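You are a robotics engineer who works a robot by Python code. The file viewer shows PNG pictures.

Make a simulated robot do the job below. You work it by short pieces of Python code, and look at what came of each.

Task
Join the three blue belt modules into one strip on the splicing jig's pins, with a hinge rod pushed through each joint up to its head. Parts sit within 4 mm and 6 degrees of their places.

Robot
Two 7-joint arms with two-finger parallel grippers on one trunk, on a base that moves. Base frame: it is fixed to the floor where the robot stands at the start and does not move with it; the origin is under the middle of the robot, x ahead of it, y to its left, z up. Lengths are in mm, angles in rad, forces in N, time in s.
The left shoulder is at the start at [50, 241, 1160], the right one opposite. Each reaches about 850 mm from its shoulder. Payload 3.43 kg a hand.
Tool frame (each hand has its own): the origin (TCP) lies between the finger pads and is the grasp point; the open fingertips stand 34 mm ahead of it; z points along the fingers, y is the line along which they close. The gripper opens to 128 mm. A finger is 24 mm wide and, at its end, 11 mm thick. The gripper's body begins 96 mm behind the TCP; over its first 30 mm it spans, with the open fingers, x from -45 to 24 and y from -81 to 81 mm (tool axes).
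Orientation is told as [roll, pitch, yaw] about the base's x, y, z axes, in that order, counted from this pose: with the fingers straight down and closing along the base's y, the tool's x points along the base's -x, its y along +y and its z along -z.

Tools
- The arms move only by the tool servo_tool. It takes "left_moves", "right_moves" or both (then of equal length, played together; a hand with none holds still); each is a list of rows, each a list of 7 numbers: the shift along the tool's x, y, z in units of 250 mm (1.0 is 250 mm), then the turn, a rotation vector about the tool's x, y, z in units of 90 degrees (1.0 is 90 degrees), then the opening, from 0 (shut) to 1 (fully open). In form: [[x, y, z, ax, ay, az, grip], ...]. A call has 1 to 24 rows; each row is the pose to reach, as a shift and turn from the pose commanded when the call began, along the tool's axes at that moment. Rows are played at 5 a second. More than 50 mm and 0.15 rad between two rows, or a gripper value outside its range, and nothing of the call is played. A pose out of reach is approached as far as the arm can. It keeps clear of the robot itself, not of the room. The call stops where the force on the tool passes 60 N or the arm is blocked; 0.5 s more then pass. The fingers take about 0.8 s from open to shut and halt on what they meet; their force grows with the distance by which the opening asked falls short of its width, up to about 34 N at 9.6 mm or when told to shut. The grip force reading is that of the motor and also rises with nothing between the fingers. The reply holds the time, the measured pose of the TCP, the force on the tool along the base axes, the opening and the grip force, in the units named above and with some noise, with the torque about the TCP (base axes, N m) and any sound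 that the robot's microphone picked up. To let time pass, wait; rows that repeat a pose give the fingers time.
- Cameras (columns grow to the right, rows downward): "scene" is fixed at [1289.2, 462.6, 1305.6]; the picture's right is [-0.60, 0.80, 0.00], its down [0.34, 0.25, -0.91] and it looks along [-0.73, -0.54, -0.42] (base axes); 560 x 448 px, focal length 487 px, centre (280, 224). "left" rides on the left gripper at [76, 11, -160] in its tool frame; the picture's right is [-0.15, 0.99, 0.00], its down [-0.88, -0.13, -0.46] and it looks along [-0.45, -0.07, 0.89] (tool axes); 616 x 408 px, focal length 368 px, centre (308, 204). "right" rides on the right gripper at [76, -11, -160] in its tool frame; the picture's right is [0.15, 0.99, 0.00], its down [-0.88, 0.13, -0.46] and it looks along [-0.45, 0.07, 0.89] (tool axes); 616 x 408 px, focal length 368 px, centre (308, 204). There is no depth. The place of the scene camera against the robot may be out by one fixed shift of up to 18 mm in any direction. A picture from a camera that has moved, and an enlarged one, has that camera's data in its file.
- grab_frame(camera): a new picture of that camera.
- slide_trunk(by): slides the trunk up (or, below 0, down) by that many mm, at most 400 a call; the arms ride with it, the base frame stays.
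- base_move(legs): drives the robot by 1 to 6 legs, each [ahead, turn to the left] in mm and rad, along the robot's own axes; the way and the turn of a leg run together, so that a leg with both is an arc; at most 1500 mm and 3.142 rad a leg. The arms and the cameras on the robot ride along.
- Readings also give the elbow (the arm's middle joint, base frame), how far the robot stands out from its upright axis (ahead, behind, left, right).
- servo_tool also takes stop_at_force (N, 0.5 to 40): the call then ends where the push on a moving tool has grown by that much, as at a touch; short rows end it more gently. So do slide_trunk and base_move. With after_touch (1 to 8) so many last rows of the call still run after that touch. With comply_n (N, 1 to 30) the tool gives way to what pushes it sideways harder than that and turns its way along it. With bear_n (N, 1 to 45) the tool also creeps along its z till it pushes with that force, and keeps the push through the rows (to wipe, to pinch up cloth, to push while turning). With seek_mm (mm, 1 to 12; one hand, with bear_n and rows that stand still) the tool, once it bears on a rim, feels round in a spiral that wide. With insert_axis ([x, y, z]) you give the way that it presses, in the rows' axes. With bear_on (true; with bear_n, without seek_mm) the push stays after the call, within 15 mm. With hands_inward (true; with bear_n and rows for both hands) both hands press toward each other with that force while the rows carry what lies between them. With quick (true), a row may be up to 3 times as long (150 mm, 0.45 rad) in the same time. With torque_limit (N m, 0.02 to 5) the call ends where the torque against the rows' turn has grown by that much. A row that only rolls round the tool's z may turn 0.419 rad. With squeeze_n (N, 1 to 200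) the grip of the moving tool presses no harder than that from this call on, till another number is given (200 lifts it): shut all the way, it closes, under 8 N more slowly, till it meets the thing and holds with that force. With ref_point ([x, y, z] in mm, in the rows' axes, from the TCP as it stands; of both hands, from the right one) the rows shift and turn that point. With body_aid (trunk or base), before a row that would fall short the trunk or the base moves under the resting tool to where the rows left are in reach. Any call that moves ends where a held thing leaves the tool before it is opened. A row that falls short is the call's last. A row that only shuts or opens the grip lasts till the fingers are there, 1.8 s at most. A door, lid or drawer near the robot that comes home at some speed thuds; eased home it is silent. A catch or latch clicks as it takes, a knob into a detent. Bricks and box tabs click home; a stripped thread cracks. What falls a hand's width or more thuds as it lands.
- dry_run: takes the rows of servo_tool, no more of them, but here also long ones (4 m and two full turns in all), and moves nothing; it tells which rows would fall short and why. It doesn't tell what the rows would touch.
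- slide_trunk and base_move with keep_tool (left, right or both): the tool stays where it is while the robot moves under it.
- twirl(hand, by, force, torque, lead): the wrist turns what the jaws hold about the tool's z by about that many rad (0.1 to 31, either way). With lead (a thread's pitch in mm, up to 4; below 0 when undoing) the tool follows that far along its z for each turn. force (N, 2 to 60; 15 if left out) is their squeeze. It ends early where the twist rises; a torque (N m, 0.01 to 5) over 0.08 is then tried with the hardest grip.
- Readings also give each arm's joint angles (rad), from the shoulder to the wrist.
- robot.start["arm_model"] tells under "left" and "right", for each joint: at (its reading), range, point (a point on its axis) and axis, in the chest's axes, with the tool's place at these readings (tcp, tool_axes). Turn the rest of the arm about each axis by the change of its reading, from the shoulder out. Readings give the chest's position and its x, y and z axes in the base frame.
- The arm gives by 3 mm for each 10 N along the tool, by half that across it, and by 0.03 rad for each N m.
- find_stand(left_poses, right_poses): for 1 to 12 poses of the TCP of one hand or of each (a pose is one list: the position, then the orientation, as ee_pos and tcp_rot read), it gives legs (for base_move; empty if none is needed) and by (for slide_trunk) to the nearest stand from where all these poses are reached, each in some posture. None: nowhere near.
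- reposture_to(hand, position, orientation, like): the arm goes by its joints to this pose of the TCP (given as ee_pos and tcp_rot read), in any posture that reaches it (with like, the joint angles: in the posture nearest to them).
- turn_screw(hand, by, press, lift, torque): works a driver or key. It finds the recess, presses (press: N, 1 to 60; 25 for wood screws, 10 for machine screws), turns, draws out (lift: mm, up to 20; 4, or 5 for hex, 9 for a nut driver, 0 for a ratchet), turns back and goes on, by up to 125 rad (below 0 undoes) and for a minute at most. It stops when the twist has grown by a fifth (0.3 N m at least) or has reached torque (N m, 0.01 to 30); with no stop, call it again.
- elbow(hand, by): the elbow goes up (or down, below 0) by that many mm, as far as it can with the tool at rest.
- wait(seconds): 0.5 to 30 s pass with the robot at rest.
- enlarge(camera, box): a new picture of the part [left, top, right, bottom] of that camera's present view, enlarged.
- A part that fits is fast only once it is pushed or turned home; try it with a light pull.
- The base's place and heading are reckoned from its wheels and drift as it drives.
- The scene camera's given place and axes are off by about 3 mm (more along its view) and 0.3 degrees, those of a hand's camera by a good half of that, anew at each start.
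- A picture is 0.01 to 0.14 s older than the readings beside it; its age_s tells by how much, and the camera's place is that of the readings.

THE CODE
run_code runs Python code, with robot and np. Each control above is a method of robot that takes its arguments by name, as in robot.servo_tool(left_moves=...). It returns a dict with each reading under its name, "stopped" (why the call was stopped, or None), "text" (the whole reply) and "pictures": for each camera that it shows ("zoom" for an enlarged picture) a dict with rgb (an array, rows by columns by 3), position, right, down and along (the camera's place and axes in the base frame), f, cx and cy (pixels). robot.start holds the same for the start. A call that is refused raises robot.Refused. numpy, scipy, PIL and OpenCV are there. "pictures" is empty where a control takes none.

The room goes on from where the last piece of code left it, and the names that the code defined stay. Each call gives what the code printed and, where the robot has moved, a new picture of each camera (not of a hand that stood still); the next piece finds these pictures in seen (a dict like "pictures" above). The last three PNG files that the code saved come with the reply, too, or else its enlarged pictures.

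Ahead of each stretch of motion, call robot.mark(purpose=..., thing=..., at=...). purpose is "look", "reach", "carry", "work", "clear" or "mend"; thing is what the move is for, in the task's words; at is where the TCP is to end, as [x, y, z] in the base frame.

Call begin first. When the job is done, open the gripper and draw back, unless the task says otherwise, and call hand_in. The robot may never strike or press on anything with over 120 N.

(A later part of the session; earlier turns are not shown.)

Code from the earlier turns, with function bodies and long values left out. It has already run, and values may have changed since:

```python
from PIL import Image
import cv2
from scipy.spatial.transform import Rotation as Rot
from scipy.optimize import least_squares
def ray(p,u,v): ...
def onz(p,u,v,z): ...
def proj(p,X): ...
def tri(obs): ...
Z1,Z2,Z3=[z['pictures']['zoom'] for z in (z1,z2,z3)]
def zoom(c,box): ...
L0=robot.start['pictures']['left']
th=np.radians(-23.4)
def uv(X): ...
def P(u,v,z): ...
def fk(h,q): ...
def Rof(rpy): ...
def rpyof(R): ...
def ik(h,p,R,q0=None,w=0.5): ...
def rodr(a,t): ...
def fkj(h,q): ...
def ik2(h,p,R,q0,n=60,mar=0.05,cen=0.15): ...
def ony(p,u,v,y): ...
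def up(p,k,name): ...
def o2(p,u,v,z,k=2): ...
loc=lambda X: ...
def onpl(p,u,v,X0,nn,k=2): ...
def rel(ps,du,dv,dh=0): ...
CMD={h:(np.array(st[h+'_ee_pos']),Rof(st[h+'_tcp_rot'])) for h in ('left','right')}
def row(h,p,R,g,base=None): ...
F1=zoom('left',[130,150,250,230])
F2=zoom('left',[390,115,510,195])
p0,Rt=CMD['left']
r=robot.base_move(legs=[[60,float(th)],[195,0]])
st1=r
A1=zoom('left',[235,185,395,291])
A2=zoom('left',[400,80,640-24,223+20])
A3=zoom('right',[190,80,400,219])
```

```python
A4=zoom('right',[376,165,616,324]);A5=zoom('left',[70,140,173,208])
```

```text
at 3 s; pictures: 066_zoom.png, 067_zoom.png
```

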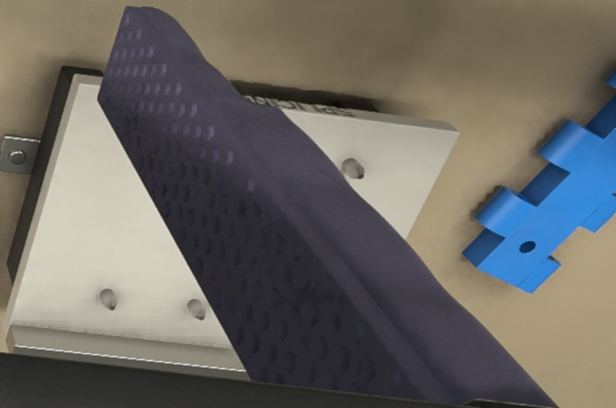

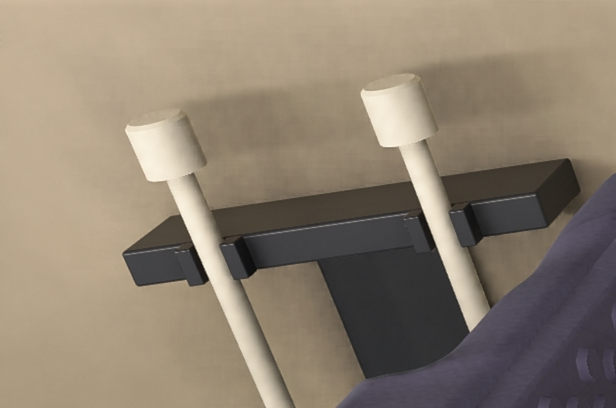

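```python
def T(*o):
    X,e=tri(o);return X,uv(X),np.round(e,1)
print('pin near L',T((A1,426.5,130),(A4,361,175)))
print('pin far R',T((A1,206.5,371),(A4,111,307)))
print('pin far M',T((A1,329.5,356),(A4,201,317)))
print('corner',T((A1,547,37),(A4,459,131)))
print('m1 far hole',T((A2,186,357),(A4,527.5,247)))
print('headA',T((A5,166,146),(A3,204.5,43)))
print('headB',T((A5,399,111),(A3,349.5,64)))
pt=[(162,165),(293.5,147.5),(426.5,130),(206.5,371),(329.5,356),(452,341)]
for z in (915,920,925):
    Q=np.array([onz(A1,*q,z) for q in pt]);print(z,[uv(q) for q in Q],np.linalg.norm(Q[3:]-Q[:3],axis=1),np.linalg.norm(Q[2]-Q[0]),np.linalg.norm(Q[5]-Q[3]))
for z in (855,860,865):
    a,b=onz(A2,431,234,z),onz(A2,478,68.5,z);print(z,uv((a+b)/2),np.linalg.norm(a-b),np.degrees(np.arctan2(*(a-b)[1::-1])))
print(uv(onz(Z2,132,216,861)),uv(onz(Z2,400,187,861)),uv(np.array([772.94,66.94,861])))
```

```text
pin near L (array([ 706.61, -244.01,  927.6 ]), array([745.4 ,  56.68, 927.6 ]), array([0.2, 0.2]))
pin far R (array([ 759.67, -375.07,  926.68]), array([846.16, -42.52, 926.68]), array([0.3, 0.3]))
pin far M (array([ 779.15, -328.3 ,  926.6 ]), array([845.45,   8.14, 926.6 ]), array([0.3, 0.3]))
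corner (array([ 702.17, -189.71,  914.6 ]), array([719.77, 104.76, 914.6 ]), array([0.2, 0.2]))
m1 far hole (array([ 823.13, -123.13,  875.  ]), array([804.34, 213.9 , 875.  ]), array([0.1, 0.1]))
headA (array([ 463.82, -516.97,  884.19]), array([ 630.99, -290.24,  884.19]), array([0.2, 0.2]))
headB (array([ 486.64, -462.42,  883.95]), array([ 630.26, -231.12,  883.95]), array([0.2, 0.2]))
915 [array([754.41, -45.46, 915.  ]), array([753.61,   5.92, 915.  ]), array([752.91,  57.17, 915.  ]), array([855.76, -44.64, 915.  ]), array([854.97,   7.34, 915.  ]), array([854.17,  58.46, 915.  ])] [101.35 101.36 101.26] 102.64027625563355 103.11108422751477
920 [array([751.51, -44.55, 920.  ]), array([750.73,   6.28, 920.  ]), array([750.03,  56.99, 920.  ]), array([851.78, -43.74, 920.  ]), array([851.01,   7.68, 920.  ]), array([850.21,  58.26, 920.  ])] [100.27 100.29 100.19] 101.5495188033951 102.0153235024615
925 [array([748.62, -43.65, 925.  ]), array([747.84,   6.64, 925.  ]), array([747.15,  56.8 , 925.  ]), array([847.81, -42.84, 925.  ]), array([847.04,   8.03, 925.  ]), array([846.26,  58.07, 925.  ])] [99.2  99.21 99.11] 100.45876135115678 100.91956277740819
855 [698.12 374.21 855.  ] 101.70198331980843 -29.77085068570938
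860 [696.09 371.06 860.  ] 100.74343493790631 -29.77085068570936
865 [694.05 367.9  865.  ] 99.78488655600424 -29.77085068570938
[797.83 215.73 861.  ] [702.67 246.37 861.  ] [682.78 368.41 861.  ]
at 3 s; pictures: none, as the robot has not moved
```

```python
for i in range(4):
    g=robot.grab_frame(camera='left');p=g['pictures']['left'];print(list(g.keys()),p['position'],np.round(p['along'],4).tolist())
from scipy.interpolate import CubicSpline
from scipy.spatial.transform import Slerp
LAST={}
def note(r):
    for h in ('left','right'):
        if h+'_ee_pos' in r: LAST[h]=(np.array(r[h+'_ee_pos'],float),Rof(r[h+'_tcp_rot']))
    return r
note(st1);GR={'left':1.0,'right':1.0}
def blend(pts,rad):
    pts=[np.array(p,float) for p in pts];out=[pts[0]]
    for i in range(1,len(pts)-1):
        a,b,c=pts[i-1:i+2];la,lc=np.linalg.norm(a-b),np.linalg.norm(c-b)
        ra=min(rad,la*(1 if i==1 else .5)*.9);rc=min(rad,lc*(1 if i==len(pts)-2 else .5)*.9)
        A=b+(a-b)/la*ra;C=b+(c-b)/lc*rc
        out+=[(1-t)**2*A+2*t*(1-t)*b+t*t*C for t in np.linspace(0,1,20)]
    out.append(pts[-1]);out=np.array(out)
    return out,np.r_[0,np.cumsum(np.linalg.norm(np.diff(out,axis=0),axis=1))]
def plan(h,pts,R=None,g=None,step=40,rad=60,rot=(0,1),gw=(0,1),nmin=2,base=None):
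    p0,R0=base or LAST[h];R=R0 if R is None else R;g0=GR[h];g=g0 if g is None else g
    C,s=blend([p0]+list(pts),rad);rv=Rot.from_matrix(R0.T@R).as_rotvec()
    n=int(max(nmin,np.ceil(s[-1]*1.4/step),np.ceil(np.linalg.norm(rv)*1.4/0.12/(rot[1]-rot[0]))));n=min(n,24)
    rows=[]
    for t in np.arange(1,n+1)/n:
        w=0.3*t+0.7*(1-np.cos(np.pi*t))/2
        p=np.array([np.interp(w*s[-1],s,C[:,k]) for k in range(3)])
        wr=np.clip((w-rot[0])/(rot[1]-rot[0]),0,1);wg=np.clip((w-gw[0])/(gw[1]-gw[0]),0,1)
        rows.append(row(h,p,R0@Rot.from_rotvec(rv*wr).as_matrix(),g0+(g-g0)*wg,(p0,R0)))
    return rows
def show(r,h):
    print('t',r['time'],'stopped',r['stopped'],'pos',r[h+'_ee_pos'],'uv',uv(np.array(r[h+'_ee_pos'])),'rot',np.degrees(r[h+'_tcp_rot']),'F',uv(np.array(r[h+'_wrist_force'])),'T',r[h+'_torque'],'gap',r[h+'_finger_gap'],'grip',r[h+'_grip_force'],'q',r[h+'_joint angles'],'chest',r['chest position'])
    for l in r['text'].split('\n'):
        if not l.startswith(('time','left_','right_','trunk','robot x','stands','chest')) or 'mean' in l: print('   ',l)
def play(h,rows,**k):
    r=note(robot.servo_tool(**{h+'_moves':rows},**k));GR[h]=rows[-1][6];show(r,h);return r
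def frame(yaw): return np.array([np.cos(yaw),np.sin(yaw),0]),np.array([-np.sin(yaw),np.cos(yaw),0])
Zv=np.array([0,0,1.])
y1=np.radians(-40.7);e1,n1=frame(y1)
c1=onz(A2,186,357,864)-50*e1;print(c1,uv(c1))
tgt=c1+12.6*e1+Zv*(34+75)
rows=plan('left',[tgt+Zv*70-30*e1,tgt],Rof([np.radians(-8),0,y1]),g=62/128)
print(len(rows),robot.dry_run(left_moves=rows)['text'])
```

```text
['stopped', 'text', 'taken', 'pictures'] [ 458.2 -154.9 1385.5] [0.3893, -0.2389, -0.8896]
['stopped', 'text', 'taken', 'pictures'] [ 458.2 -154.9 1385.5] [0.3893, -0.2389, -0.8896]
['stopped', 'text', 'taken', 'pictures'] [ 458.2 -154.9 1385.5] [0.3893, -0.2389, -0.8896]
['stopped', 'text', 'taken', 'pictures'] [ 458.2 -154.9 1385.5] [0.3893, -0.2389, -0.8896]
[793.25 -89.87 864.  ] [763.7  232.56 864.  ]
15 every row is in reach
at 3 s; pictures: scene
```

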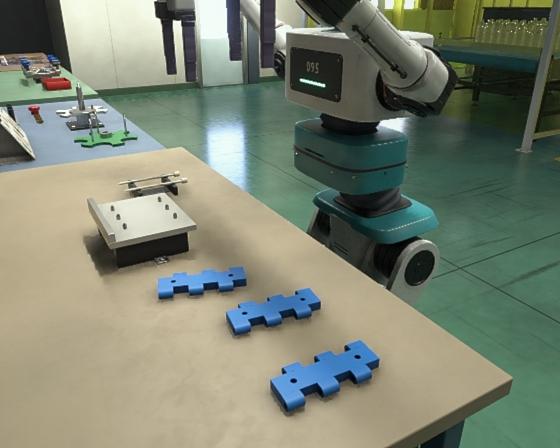

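```python
grasp=c1+12.6*e1+8.5*n1+Zv*(34-12)
tgt=grasp+Zv*70
robot.mark(purpose='reach',thing='first blue belt module',at=list(grasp))
rows=plan('left',[tgt+Zv*70-20*e1,tgt],Rof([0,0,y1]),g=66/128)
r=play('left',rows);rA=r
B0=robot.grab_frame(camera='left')['pictures']['left']
up(B0,2,'a.png')
```

```text
t 6.6 stopped None pos [807.2, -92.7, 958.7] uv [777.63 235.5  958.7 ] rot [ -0.17   0.4  -40.68] F [ 0.2  -0.46 -0.7 ] T [-0.02, -0.01, 0.01] gap 65.8 grip 0.1 q [1.737, 0.67, -1.717, 1.473, -1.433, 1.545, -2.66] chest [238.0, -87.8, 1161.3]
    left joints allow a turn about the tool's z of: [0.349, -5.76]
at 7 s; pictures: scene, left, a.png
```

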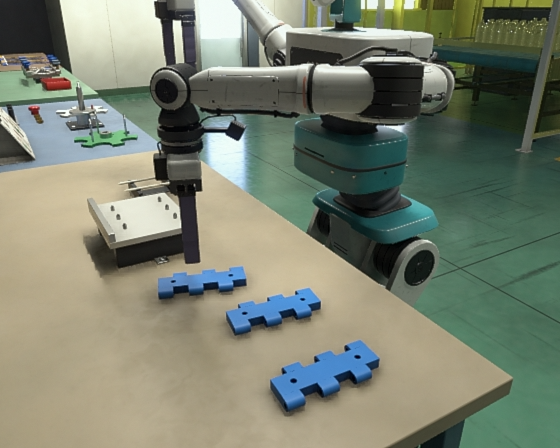

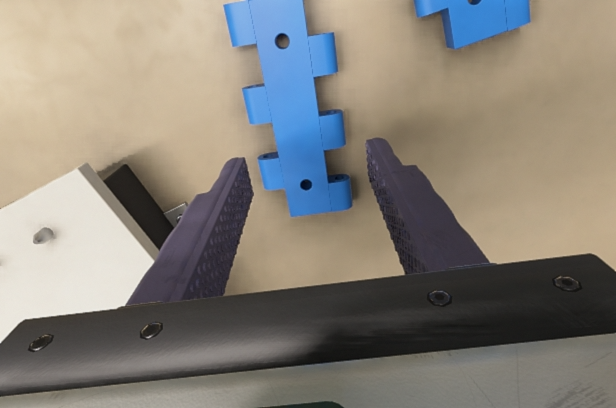

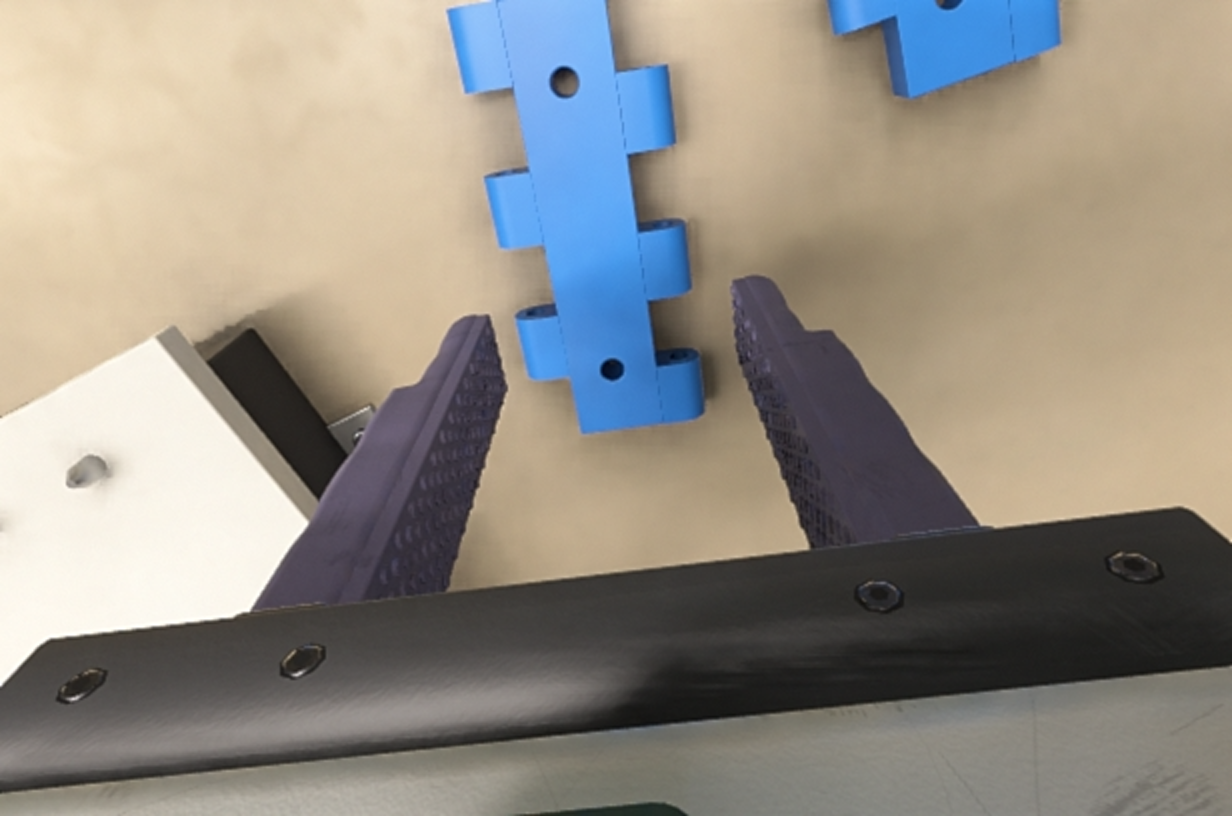

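```python
from scipy.ndimage import map_coordinates,gaussian_filter
DIM=dict(kp=25.3,kw=24.4,hw=16.4,ax=25.4,kr=8.0,hr=4.75,hs=50.0)
def knuckles(D): return [((i-2.5)*D['kp'],1 if i%2 else -1) for i in range(6)]
def mod_edges(D,cam):
    P_=[];T_=[]
    def seg(a,b,n):
        a=np.array(a,float);b=np.array(b,float)
        for t in np.linspace(.12,.88,n): P_.append(a+(b-a)*t);T_.append((b-a)/np.linalg.norm(b-a))
    L=2.5*D['kp']+D['kw']/2
    for s in (-1,1):
        seg((s*L,-D['hw'],0),(s*L,D['hw'],0),8)
        for t in np.linspace(0,2*np.pi,24,endpoint=False):
            P_.append([s*D['hs']+D['hr']*np.cos(t),D['hr']*np.sin(t),0]);T_.append([-np.sin(t),np.cos(t),0])
    for x,s in knuckles(D):
        seg((x-D['kw']/2,-s*D['hw'],0),(x+D['kw']/2,-s*D['hw'],0),6)
        for xx in (x-D['kw']/2,x+D['kw']/2): seg((xx,s*D['hw'],0),(xx,s*D['ax'],0),4)
        d=np.array([cam[1]-s*D['ax'],cam[2]+D['kr']]);a=np.arctan2(d[1],d[0])-s*np.arccos(D['kr']/np.linalg.norm(d))
        y,z=s*D['ax']+D['kr']*np.cos(a),-D['kr']+D['kr']*np.sin(a)
        seg((x-D['kw']/2,y,z),(x+D['kw']/2,y,z),6)
    return np.array(P_),np.array(T_)
def search(p,X,Tn,w,blue=False):
    a=proj(p,X);t=proj(p,X+Tn*.1)-a;t/=np.linalg.norm(t,axis=1)[:,None];nn=np.c_[-t[:,1],t[:,0]]
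    if 'sm' not in p: p['sm']=gaussian_filter(p['rgb'].astype(float),(.7,.7,0))
    s=np.arange(-w,w+.01,.25);H,W=p['rgb'].shape[:2];pr=0
    for k in (-1,0,1):
        Q=a[:,None]+s[None,:,None]*nn[:,None]+k*t[:,None]-.5
        pr=pr+np.stack([map_coordinates(p['sm'][...,c],[Q[...,1],Q[...,0]],order=1,mode='nearest') for c in range(3)],-1)/3
    g=np.linalg.norm(gaussian_filter(pr,(0,2,0),order=(0,1,0),mode='nearest'),axis=2)*4
    i=(g*np.exp(-.5*(s/w)**2)).argmax(1);gm=g[np.arange(len(i)),i]
    ok=(a[:,0]>w)&(a[:,0]<W-w)&(a[:,1]>w)&(a[:,1]<H-w)&(gm>5)&(i>1)&(i<len(s)-2)
    if blue: ok&=((pr[...,2]-pr[...,0])>0.35*pr[...,2]+5).any(1)
    return a+s[i][:,None]*nn,nn,ok
def fit(pics,model,x0,free=None,ws=(12,6,3,2.5),blue=False,draw=None,prior=None,quiet=False):
    x=np.array(x0,float);free=list(range(len(x))) if free is None else free
    for w in ws:
        ob=[search(p,*model(x,p),w,blue) for p in pics]
        def f(y):
            xx=x.copy();xx[free]=y
            return np.concatenate([((proj(p,model(xx,p)[0])-q)*nn).sum(1)[ok] for p,(q,nn,ok) in zip(pics,ob)]+([prior(xx)] if prior else []))
        s=least_squares(f,x[free],loss='cauchy',f_scale=max(.4,w/6));x[free]=s.x
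    if not quiet: print('n',len(s.fun),'med px',round(np.median(np.abs(s.fun)),2))
    if draw:
        ims=[]
        for p,(q,nn,ok) in zip(pics,ob):
            k=2 if len(pics)==1 else 1
            im=cv2.resize(p['rgb'],None,fx=k,fy=k,interpolation=cv2.INTER_CUBIC)
            for a,o in zip(proj(p,model(x,p)[0]),ok):
                if np.abs(a).max()<2000: cv2.circle(im,(int(a[0]*k),int(a[1]*k)),1,(255,0,0) if o else (255,255,0),-1)
            ims.append(im)
        Image.fromarray(np.vstack(ims)).save(draw)
    return x
def pose6(x): return np.array(x[:3]),Rot.from_euler('xyz',x[3:6],degrees=True).as_matrix()
KEYS=['kp','kw','hw','ax','hr']
def modmodel(x,p):
    t,R=pose6(x);D=dict(DIM)
    if len(x)>6: D.update(zip(KEYS,x[6:]))
    X,Tn=mod_edges(D,R.T@(p['position']-t));return X@R.T+t,Tn@R.T
B1=zoom('left',[190,0,380,126]);B2=zoom('left',[205,100,395,226])
a,b=onz(B0,306.3,185,864),onz(B0,282.3,41,864);print((a+b)/2,np.linalg.norm(a-b))
x0=np.r_[(a+b)/2,0,0,np.degrees(np.arctan2(*(a-b)[1::-1]))]
x=fit([B1,B2],modmodel,x0,free=[0,1,2,5],blue=True);print(x)
xd=fit([B1,B2],modmodel,np.r_[x,[DIM[k] for k in KEYS]],ws=(3,2.5),blue=True,draw='a.png');print(xd)
print(tri([(B0,306.3,185),(A2,186,357)]))
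```

```text
[791.13 -86.8  864.  ] 100.3375637560889
n 191 med px 0.27
[791.17 -86.77 864.33   0.     0.   -40.62]
n 191 med px 0.15
[791.18 -86.91 863.86   0.2   -0.18 -40.58  25.41  24.39  16.3   25.37
   4.7 ]
(array([ 830.88, -121.34,  862.32]), [np.float64(1.6119606986617294), np.float64(1.6119606986616095)])
at 7 s; pictures: a.png
```

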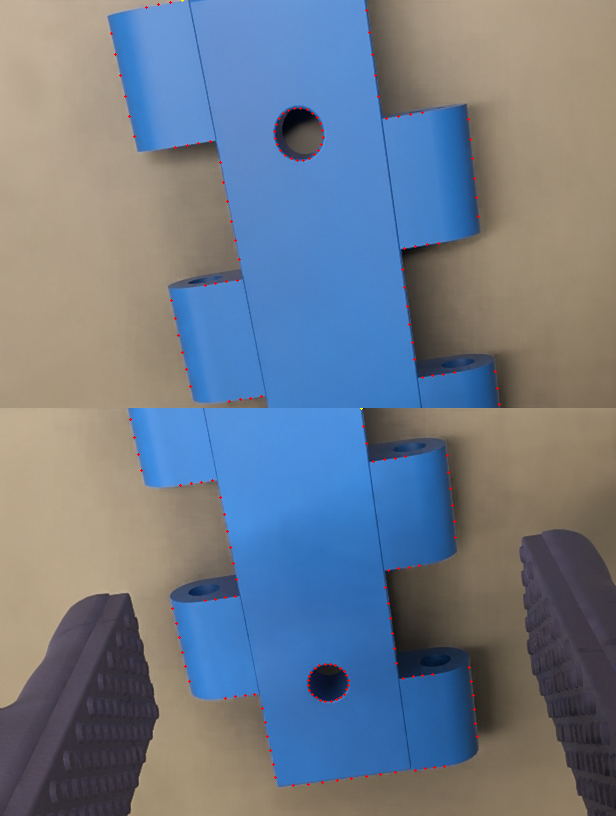

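```python
DIM.update(kp=25.4,kw=24.4,hw=16.35,ax=25.4,hr=4.7)
F4=zoom('left',[200,145,302,213]);F5=zoom('left',[330,128,432,196])
def camR(p): return Rot.from_matrix(np.c_[p['right'],p['down'],p['along']]).as_matrix()
def cam_in_tool(r,h,p=None):
    p=p or r['pictures'][h];p0,Rt=np.array(r[h+'_ee_pos']),Rof(r[h+'_tcp_rot'])
    return Rt.T@(p['position']-p0),Rot.from_matrix(Rt.T@camR(p))
HE={'left':[cam_in_tool(robot.start,'left'),cam_in_tool(st1,'left',A1),cam_in_tool(rA,'left',B0)],'right':[cam_in_tool(robot.start,'right'),cam_in_tool(st1,'right',A3)]}
for h in HE:
    for a,b in HE[h]: print(h,a,b.as_euler('xyz',degrees=True))
up(F4,2,'a.png');up(F5,2,'b.png')
```

```text
left [  76.35   11.72 -158.94] [-27.12   0.07  98.33]
left [  76.09   11.17 -161.39] [-27.11  -0.06  98.52]
left [  78.17   12.01 -158.19] [-27.3    0.12  98.51]
right [  75.45  -11.92 -158.14] [-27.17  -0.03  81.5 ]
right [  75.47  -10.65 -160.11] [-27.13   0.03  81.63]
at 7 s; pictures: a.png, b.png
```

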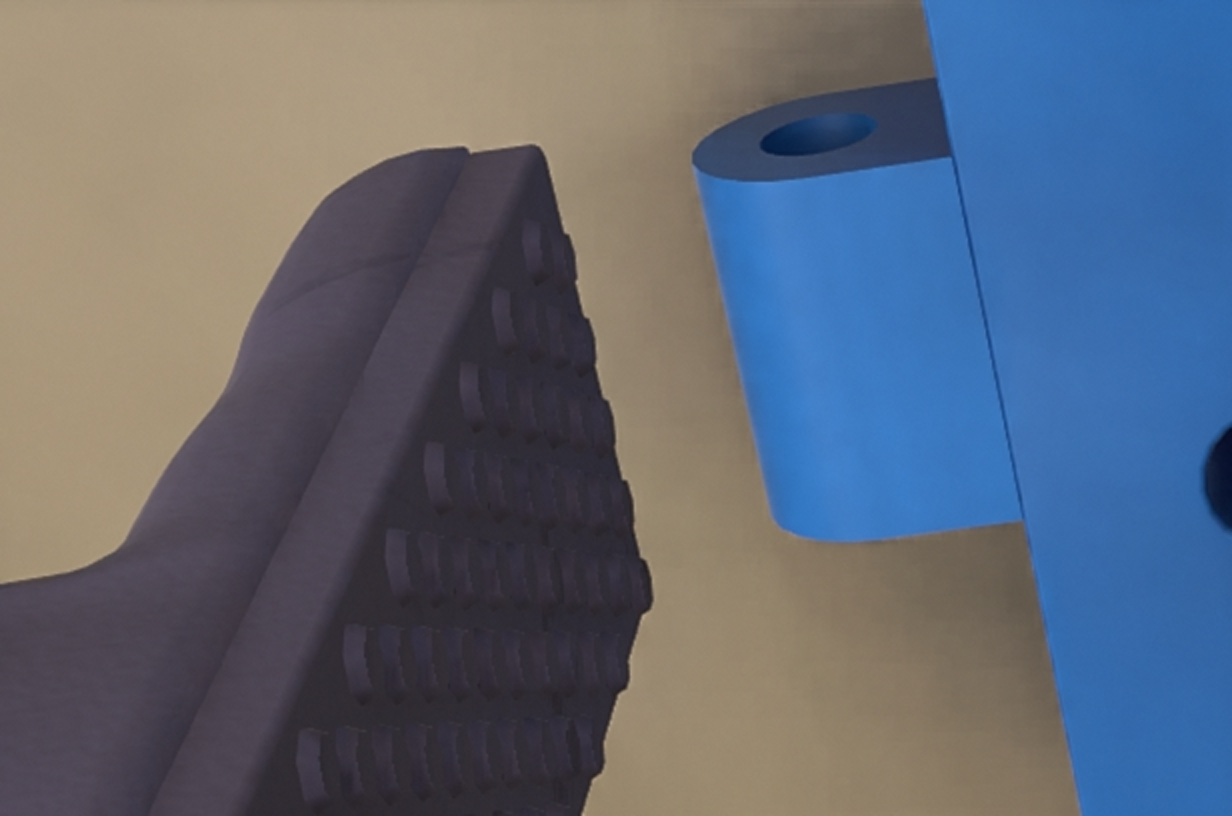

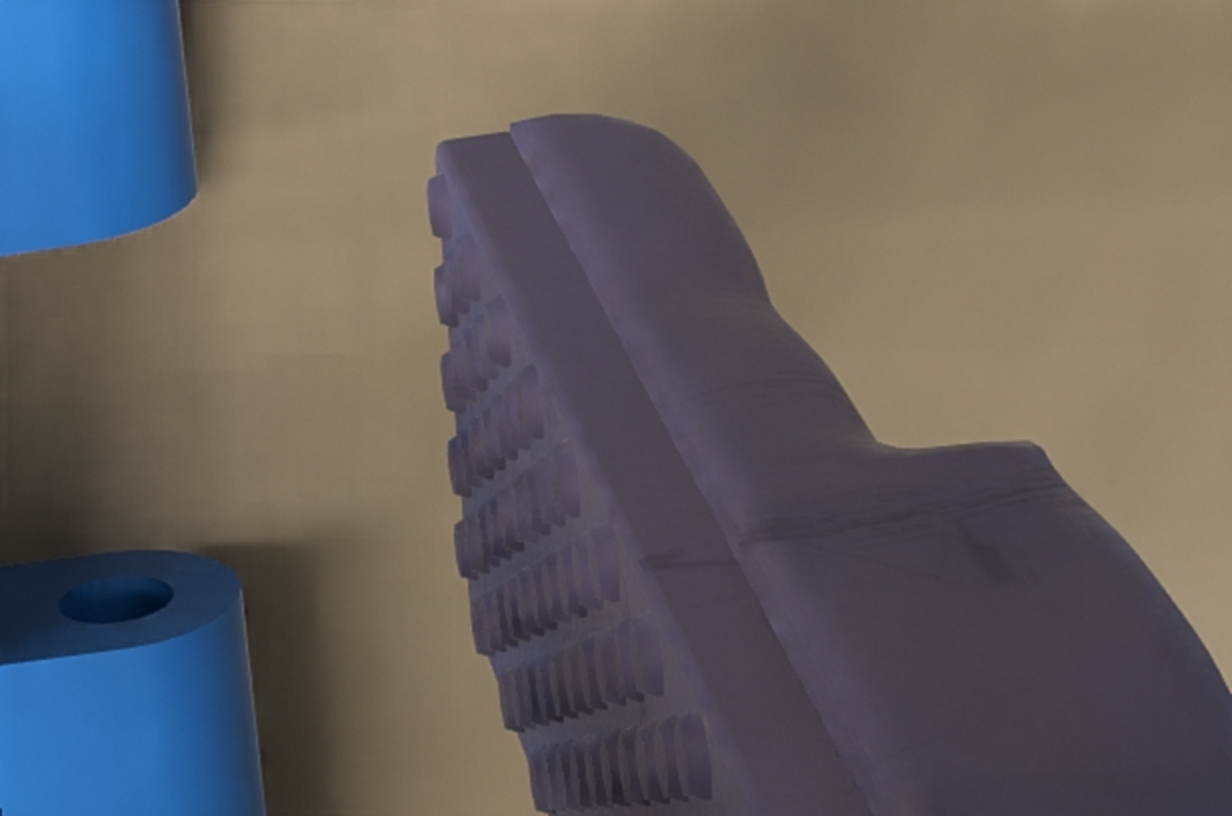

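```python
for p in (rA['pictures']['left'],B0,B1,F4,F5): print(p['position'],np.round(p['along'],4).tolist())
NOM={'left':(np.array([76.,11,-160]),Rot.from_euler('xyz',[-27.15,0,98.45],degrees=True).as_matrix()),'right':(np.array([76.,-11,-160]),Rot.from_euler('xyz',[-27.15,0,81.55],degrees=True).as_matrix())}
def tool_from_cam(h,p):
    t,R=NOM[h];Rt=camR(p)@R.T;return p['position']-Rt@t,Rt
def tray(h,p,u,v):
    p0,Rt=tool_from_cam(h,p);o,d=ray(p,u,v);return Rt.T@(o-p0),Rt.T@d
for p,q in ((F1,(312,75)),(F1,(370,263)),(F2,(172,86)),(F2,(173,283)),(F4,(542/2,144/2)),(F4,(645/2,608/2)),(F5,(436/2,143/2)),(F5,(462/2,578/2))):
    o,d=tray('left',p,*q);print(o+d*(34-o[2])/d[2])
def fkread(r,h):
    x,R,_,_=fkj(h,r[h+'_joint angles']);A=np.array(r['chest axes']).T
    return np.array(r['chest position'])+A@x,A@R
for rr,p in ((robot.start,L0),(st1,A1),(rA,B0)):
    a,Ra=tool_from_cam('left',p);b,Rb=fkread(rr,'left');print(a,np.degrees(rpyof(Ra)),b,np.degrees(rpyof(Rb)),rr['left_ee_pos'])
```

```text
Traceback (most recent call last):
  File "code20", line 2, in <module>
    for p in (rA['pictures']['left'],B0,B1,F4,F5): print(p['position'],np.round(p['along'],4).tolist())
              ~~~~~~~~~~~~~~^^^^^^^^
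KeyError: 'left'
at 7 s; pictures: none, as the robot has not moved
```

```python
for p in (B0,B1,F4,F5): print(p['position'],np.round(p['along'],4).tolist())
NOM={'left':(np.array([76.,11,-160]),Rot.from_euler('xyz',[-27.15,0,98.45],degrees=True).as_matrix()),'right':(np.array([76.,-11,-160]),Rot.from_euler('xyz',[-27.15,0,81.55],degrees=True).as_matrix())}
def tool_from_cam(h,p):
    t,R=NOM[h];Rt=camR(p)@R.T;return p['position']-Rt@t,Rt
def tray(h,p,u,v):
    p0,Rt=tool_from_cam(h,p);o,d=ray(p,u,v);return Rt.T@(o-p0),Rt.T@d
for p,q in ((F1,(312,75)),(F1,(370,263)),(F2,(172,86)),(F2,(173,283)),(F4,(542/2,144/2)),(F4,(645/2,608/2)),(F5,(436/2,143/2)),(F5,(462/2,578/2))):
    o,d=tray('left',p,*q);print(o+d*(34-o[2])/d[2])
def fkread(r,h):
    x,R,_,_=fkj(h,r[h+'_joint angles']);A=np.array(r['chest axes']).T
    return np.array(r['chest position'])+A@x,A@R
for rr,p in ((robot.start,L0),(st1,A1),(rA,B0)):
    a,Ra=tool_from_cam('left',p);b,Rb=fkread(rr,'left');print(a,np.degrees(rpyof(Ra)),b,np.degrees(rpyof(Rb)),rr['left_ee_pos'])
```

```text
[ 756.9  -33.  1117.4] [0.2947, -0.344, -0.8916]
[ 756.9  -33.  1117.4] [0.2947, -0.344, -0.8916]
[ 756.9  -33.  1117.4] [0.2947, -0.344, -0.8916]
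[ 756.9  -33.  1117.4] [0.2947, -0.344, -0.8916]
[ 11.79 -65.11  34.  ]
[-11.64 -65.21  34.  ]
[11.62 64.21 34.  ]
[-10.95  64.2   34.  ]
[ 11.8  -34.06  34.  ]
[-12.29 -34.44  34.  ]
[11.7  33.32 34.  ]
[-9.81 32.93 34.  ]
[ 304.31   13.48 1226.29] [0.02 0.08 0.18] [ 304.49   13.9  1226.86] [-0.03  0.04  0.05] [304.7, 12.4, 1227.4]
[ 523.85 -194.87 1225.54] [ -0.11  -0.01 -22.87] [ 522.78 -193.12 1226.4 ] [ -0.04  -0.05 -22.84] [524.1, -194.9, 1224.2]
[806.67 -90.67 957.11] [ -0.08   0.23 -40.74] [807.36 -91.43 958.65] [ -0.12   0.27 -40.69] [807.2, -92.7, 958.7]
at 7 s; pictures: none, as the robot has not moved
```

```python
def sync(h):
    p=robot.grab_frame(camera=h)['pictures'][h];LAST[h]=tool_from_cam(h,p);return p
sync('left')
m1=fit([B1,B2],modmodel,x,free=[0,1,2,5],ws=(3,2.5),blue=True);print(m1)
y1=np.radians(m1[5]);e1,n1=frame(y1)
grasp=m1[:3]+12.7*e1+8.95*n1+Zv*22
robot.mark(purpose='reach',thing='first blue belt module',at=list(grasp))
r=play('left',plan('left',[grasp+Zv*18],Rof([0,0,y1]),g=60/128,step=20))
B0=sync('left');print('err',LAST['left'][0]-grasp-Zv*18,np.degrees(rpyof(LAST['left'][1])))
def lookmod(x0,free=[0,1,2,5],draw='a.png',ws=(12,6,3,2.5)):
    p=sync('left');t,R=pose6(x0);pics=[]
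    for s in (-1,1):
        a=proj(p,t+R@[s*40,0,0]);hh=82 if s<0 else 66
        top=int(np.clip(a[1]-hh,0,408-2*hh));l=int(np.clip(a[0]-hh*1.51,0,616-3.02*hh))
        pics.append(zoom('left',[l,top,l+int(3.02*hh),top+2*hh]))
    return fit(pics,modmodel,x0,free=free,blue=True,draw=draw,ws=ws),pics
def inmod(x,h='left'):
    t,R=pose6(x);p,Rt=LAST[h];return R.T@(p-t),R.T@(p+Rt@[0,-.45,34]-t),np.degrees(rpyof(R.T@Rt))
m1b,pics=lookmod(m1);print(m1b,inmod(m1b))
```

```text
n 191 med px 0.26
[791.2  -86.88 863.97   0.     0.   -40.61]
t 7.7 stopped None pos [807.9, -89.3, 904.7] uv [776.92 238.9  904.7 ] rot [ -0.11  -0.23 -40.68] F [ 0.09  0.04 -0.2 ] T [-0.02, 0.0, 0.02] gap 61.0 grip 0.1 q [1.665, 0.679, -1.773, 1.489, -1.484, 1.431, -2.655] chest [238.1, -87.9, 1161.0]
    left joints allow a turn about the tool's z of: [0.349, -5.585]
err [1.14 0.08 0.63] [ -0.16  -0.12 -40.7 ]
n 173 med px 0.26
[791.6  -86.55 863.81   0.     0.   -40.61] (array([13.42,  9.24, 40.79]), array([13.49,  8.69,  6.79]), array([-0.16, -0.12, -0.09]))
at 8 s; pictures: scene, left, a.png
```

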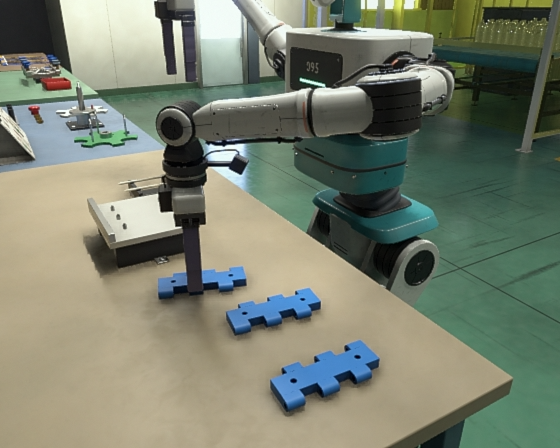

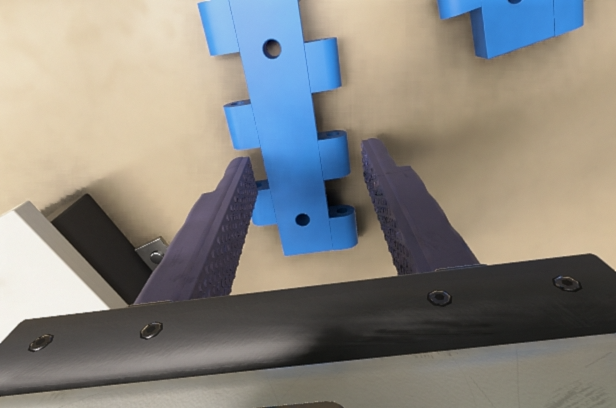

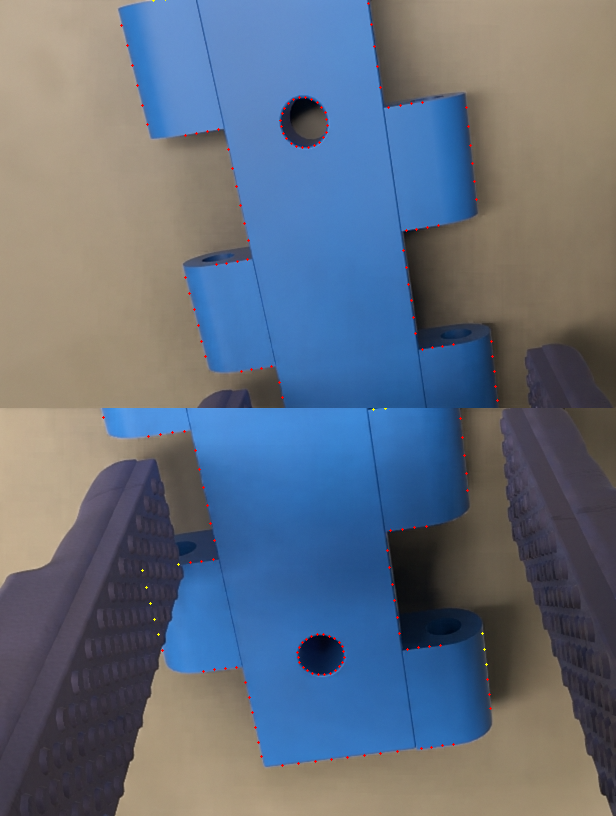

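```python
grasp=m1b[:3]+12.7*e1+8.95*n1+Zv*22
r=play('left',plan('left',[grasp+Zv*13,grasp],Rof([0,0,y1]),step=8,rad=3),stop_at_force=5)
m1c,pics=lookmod(m1b);im=inmod(m1c);print(m1c,im)
if r['stopped'] is None and abs(im[1][0]-12.7)<1.0:
    r=play('left',[[0,0,0,0,0,0,0]],squeeze_n=16)
    m1d,pics=lookmod(m1c,free=None);print(m1d,inmod(m1d))
```

```text
t 9.0 stopped None pos [807.3, -88.9, 886.4] uv [776.21 239.03 886.4 ] rot [  0.34  -0.29 -40.68] F [0.47 0.42 0.2 ] T [-0.01, 0.05, 0.03] gap 61.0 grip 0.1 q [1.632, 0.674, -1.785, 1.489, -1.515, 1.398, -2.646] chest [238.1, -87.9, 1161.0]
    left joints allow a turn about the tool's z of: [0.349, -5.585]
n 164 med px 0.26
[791.64 -87.6  865.42   0.     0.   -40.51] (array([13.24,  8.81, 21.02]), array([ 13.37,   8.54, -12.99]), array([ 0.3 , -0.22, -0.13]))
t 10.3 stopped None pos [807.6, -89.4, 887.4] uv [776.68 238.69 887.4 ] rot [  0.34  -0.29 -40.68] F [-0.35  0.06 -0.4 ] T [0.02, 0.0, 0.01] gap 49.0 grip 16.1 q [1.634, 0.674, -1.785, 1.489, -1.513, 1.4, -2.646] chest [238.1, -87.9, 1161.0]
    left_mean force: [0.01, -0.08, -0.07]
    right_mean force: [-0.05, -0.11, 0.04]
    left joints allow a turn about the tool's z of: [0.349, -5.585]
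n 160 med px 0.25
[792.93 -87.64 863.91   0.18  -0.24 -40.51] (array([13.27,  8.78, 21.9 ]), array([ 13.29,   8.44, -12.11]), array([ 0.19, -0.02, -0.18]))
at 10 s; pictures: scene, left, a.png
```

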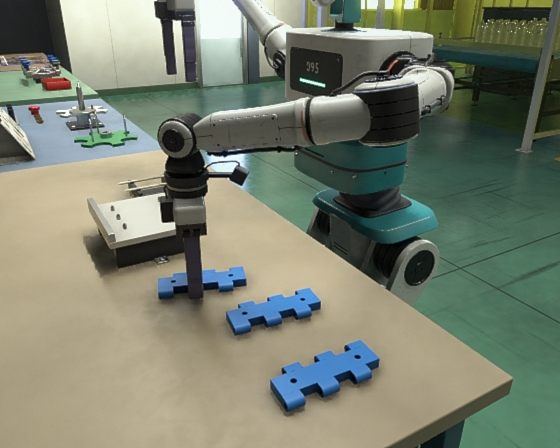

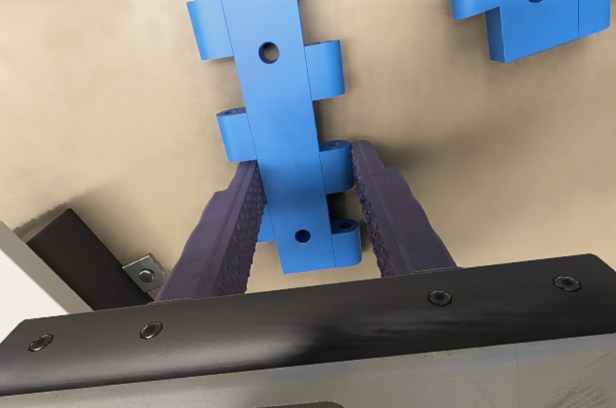

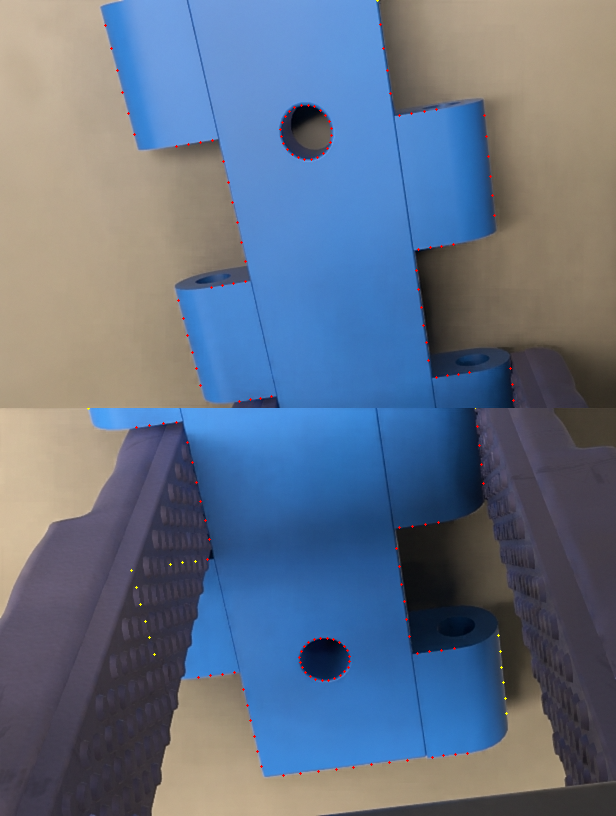

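```python
def held(x,h='left'):
    t,R=pose6(x);p,Rt=LAST[h];return R.T@(p-t),R.T@Rt
G=held(m1d)
J=np.r_[P(799.3,8,909.5),0,0,-22.65]
def place(J,slot,dz,G):
    t,R=pose6(J);return t+R@(np.array([0,slot*50.8,16+dz])+G[0]),R@G[1]
pt,Rt=place(J,-1,24,G)
robot.mark(purpose='carry',thing='first blue belt module',at=list(place(J,-1,0,G)[0]))
p0=LAST['left'][0]
rows=plan('left',[np.r_[p0[:2],995],np.r_[pt[:2],995],pt],Rt,rad=60,rot=(.1,.9),step=40)
d=robot.dry_run(left_moves=rows);print(len(rows),d['text'])
if 'every row' in d['text']:
    r=play('left',rows)
    B0=sync('left');up(B0,2,'a.png')
```

```text
14 every row is in reach
t 13.6 stopped None pos [733.4, -353.8, 973.0] uv [813.59 -33.43 973.  ] rot [  0.17   0.17 -22.98] F [-0.05 -0.89 -1.5 ] T [0.02, -0.04, -0.04] gap 49.0 grip 16.9 q [1.709, -0.204, -1.691, 0.649, -1.37, 1.593, -2.293] chest [238.0, -87.9, 1160.8]
    left joints allow a turn about the tool's z of: [0.698, -5.411]
at 14 s; pictures: scene, left, a.png
```

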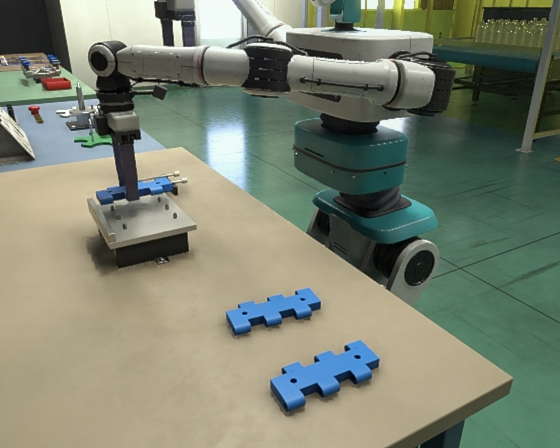

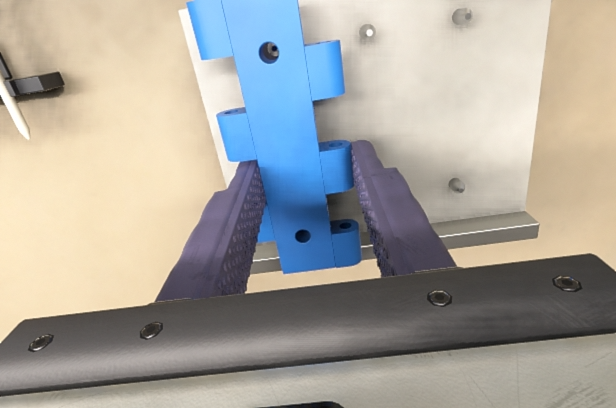

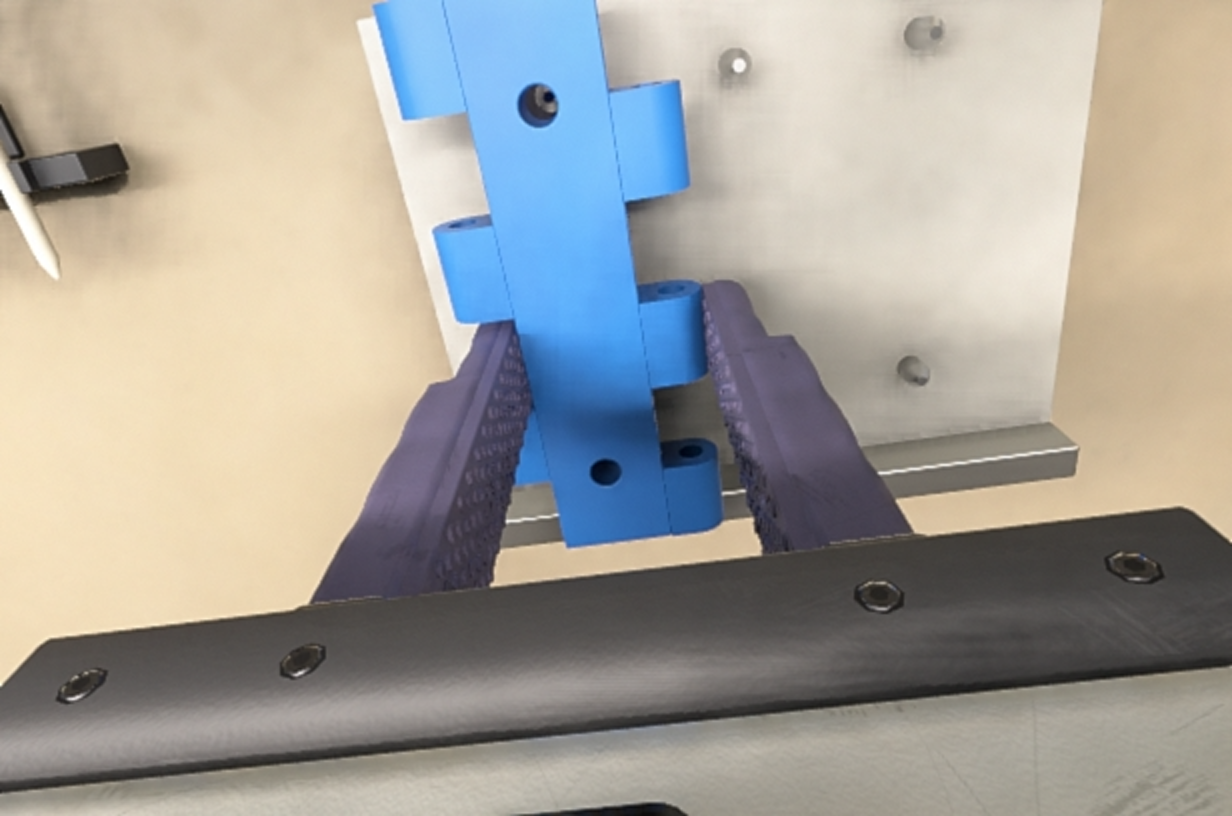

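```python
def z6(c,u,v): 
    l=int(np.clip(u-51,0,616-102));t=int(np.clip(v-34,0,408-68));return zoom(c,[l,t,l+102,t+68])
PP=[z6('left',*q) for q in ((272,50),(368,34),(465,18),(458,187))]
Image.fromarray(np.vstack([np.hstack([PP[0]['rgb'],PP[1]['rgb']]),np.hstack([PP[2]['rgb'],PP[3]['rgb']])])).save('a.png')
def heldpose(G,h='left'):
    p,Rt=LAST[h];R=Rt@G[1].T;return np.r_[p-R@G[0],Rot.from_matrix(R).as_euler('xyz',degrees=True)]
mh,pics=lookmod(heldpose(G),free=None,draw=None,ws=(6,3,2.5));print(mh,inmod(mh))
print([p['position'] for p in PP+pics])
```

```text
n 165 med px 0.26
[ 716.68 -355.16  950.87   -0.      0.33  -22.72] (array([13.29,  8.79, 21.83]), array([ 13.33,   8.41, -12.17]), array([ 0.11, -0.06, -0.18]))
[array([ 667.3, -313.1, 1133. ]), array([ 667.3, -313.1, 1133. ]), array([ 667.3, -313.1, 1133. ]), array([ 667.3, -313.1, 1133. ]), array([ 667.3, -313.1, 1133. ]), array([ 667.3, -313.1, 1133. ])]
at 14 s; pictures: a.png
```

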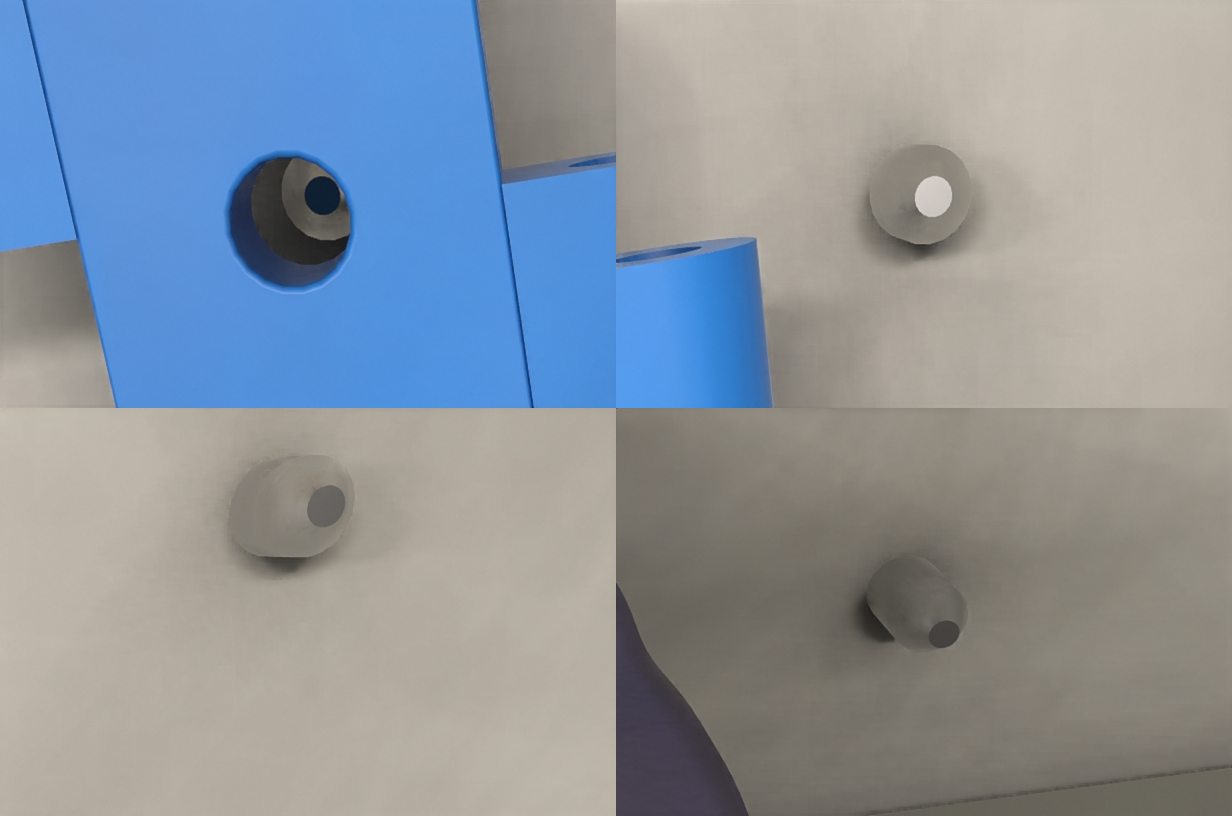

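```python
PH=12.0
def fitpins(obs,J0,free=[0,1,2,5]):
    x=np.array(J0,float)
    def f(y):
        xx=x.copy();xx[free]=y;t,R=pose6(xx)
        return np.concatenate([proj(p,t+R@[a*50,b*50.8,PH])-np.array(q) for p,q,(a,b) in obs])
    s=least_squares(f,x[free]);x[free]=s.x;print('res',s.fun);return x
obs=[(PP[0],(322.5,196),(-1,-1)),(PP[1],(934-616,197),(-1,0)),(PP[2],(326.5,506.5-408),(-1,1)),(PP[3],(944.3-616,634.7-408),(1,1))]
J1=fitpins(obs,J);print(J1,uv(J1[:3]))
print(fitpins(obs,J,list(range(6))))
def relpose(J,m):
    t,R=pose6(J);a,A=pose6(m);return np.r_[R.T@(a-t),Rot.from_matrix(R.T@A).as_euler('xyz',degrees=True)]
print('module in jig',relpose(J1,mh))
t,R=pose6(J1)
jl=lambda X:R.T@(X-t)
for z in (-2,0,2):
    print(z,'pin base left edge',jl(onz(PP[2],230,515-408,t[2]+z)),'far',jl(onz(PP[3],879-616,568-408,t[2]+z)))
print('pin dia',jl(onz(PP[1],925-616,145,t[2]+7))-jl(onz(PP[1],921-616,245,t[2]+7)),'tip',jl(onz(PP[1],915-616,197,t[2]+12))-jl(onz(PP[1],952.5-616,197,t[2]+12)))
for q in [(358,21),(450,378),(1102,0),(1051,422),(862,447)]: print(q,jl(o2(B0,*q,t[2])))
print(jl(onz(PP[3],615,766-408,t[2])))
```

```text
res [ 0.02  0.15 -0.46  0.07  0.64  0.06 -0.26 -0.33]
[ 736.48 -308.29  908.32    0.      0.    -22.67] [798.34   9.56 908.32]
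res [ 0.    0.05 -0.02 -0.11  0.01  0.06  0.01 -0.  ]
[ 736.48 -308.34  908.53   -0.31   -0.17  -22.69]
module in jig [ -0.2  -50.88  42.54  -0.     0.33  -0.05]
-2 pin base left edge [-49.85  47.42  -2.  ] far [48.01 48.73 -2.  ]
0 pin base left edge [-49.95  46.73   0.  ] far [47.04 48.03  0.  ]
2 pin base left edge [-50.06  46.03   2.  ] far [46.07 47.33  2.  ]
pin dia [-8.05  0.99  0.  ] tip [-0.5  -3.24  0.  ]
(358, 21) [-75.68 -99.14   0.  ]
(450, 378) [  31.23 -101.22    0.  ]
(1102, 0) [-50.45  99.02   0.  ]
(1051, 422) [ 78.99 100.04   0.  ]
(862, 447) [79.15 35.37  0.  ]
[78.39 88.8   0.  ]
at 14 s; pictures: none, as the robot has not moved
```

```python
G=held(mh);J=J1.copy()
pt,Rt=place(J1,-1,-1.0,G)
rows=plan('left',[place(J1,-1,4,G)[0]],Rt,step=7)+[row('left',place(J1,-1,dz,G)[0],Rt,0,LAST['left']) for dz in (2.8,1.6,.5,-.5,-1.5)]
r=play('left',rows,stop_at_force=6)
B0=sync('left')
def pinmodel(x,p):
    t,R=pose6(x);a=np.linspace(0,2*np.pi,20,endpoint=False);X=[];Tn=[]
    for i,j in p['pins']:
        X.append(np.c_[i*50+1.6*np.cos(a),j*50.8+1.6*np.sin(a),PH+0*a]);Tn.append(np.c_[-np.sin(a),np.cos(a),0*a])
    return np.vstack(X)@R.T+t,np.vstack(Tn)@R.T
def pinpics(J,pins,h='left'):
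    p=sync(h);t,R=pose6(J);out=[]
    for i,j in pins:
        q=z6(h,*proj(p,t+R@[i*50,j*50.8,PH]));q['pins']=[(i,j)];out.append(q)
    return out
def sheet(ps,name):
    ims=[p['rgb'] for p in ps]
    if len(ims)%2: ims.append(ims[0]*0)
    Image.fromarray(np.vstack([np.hstack(ims[i:i+2]) for i in range(0,len(ims),2)])).save(name)
PP=pinpics(J,[(-1,-1),(-1,0),(-1,1),(1,1)]);sheet(PP,'a.png')
mh,pics=lookmod(heldpose(G),free=None,draw=None,ws=(6,3,2.5));print(mh,inmod(mh),relpose(J,mh))
```

```text
t 15.9 stopped None pos [733.7, -352.4, 947.2] uv [813.31 -32.03 947.2 ] rot [  0.29  -0.23 -22.8 ] F [-0.38 -1.14  4.  ] T [-0.02, -0.14, -0.04] gap 49.0 grip 15.9 q [1.667, -0.194, -1.712, 0.679, -1.393, 1.548, -2.276] chest [237.8, -87.8, 1160.9]
    left joints allow a turn about the tool's z of: [0.698, -5.236]
n 166 med px 0.24
[ 716.61 -355.8   924.8     0.18   -0.31  -22.64] (array([13.36,  8.77, 21.87]), array([ 13.28,   8.41, -12.13]), array([ 0.15,  0.14, -0.18])) [ -0.01 -51.5   16.48   0.18  -0.31   0.03]
at 16 s; pictures: scene, left, a.png
```

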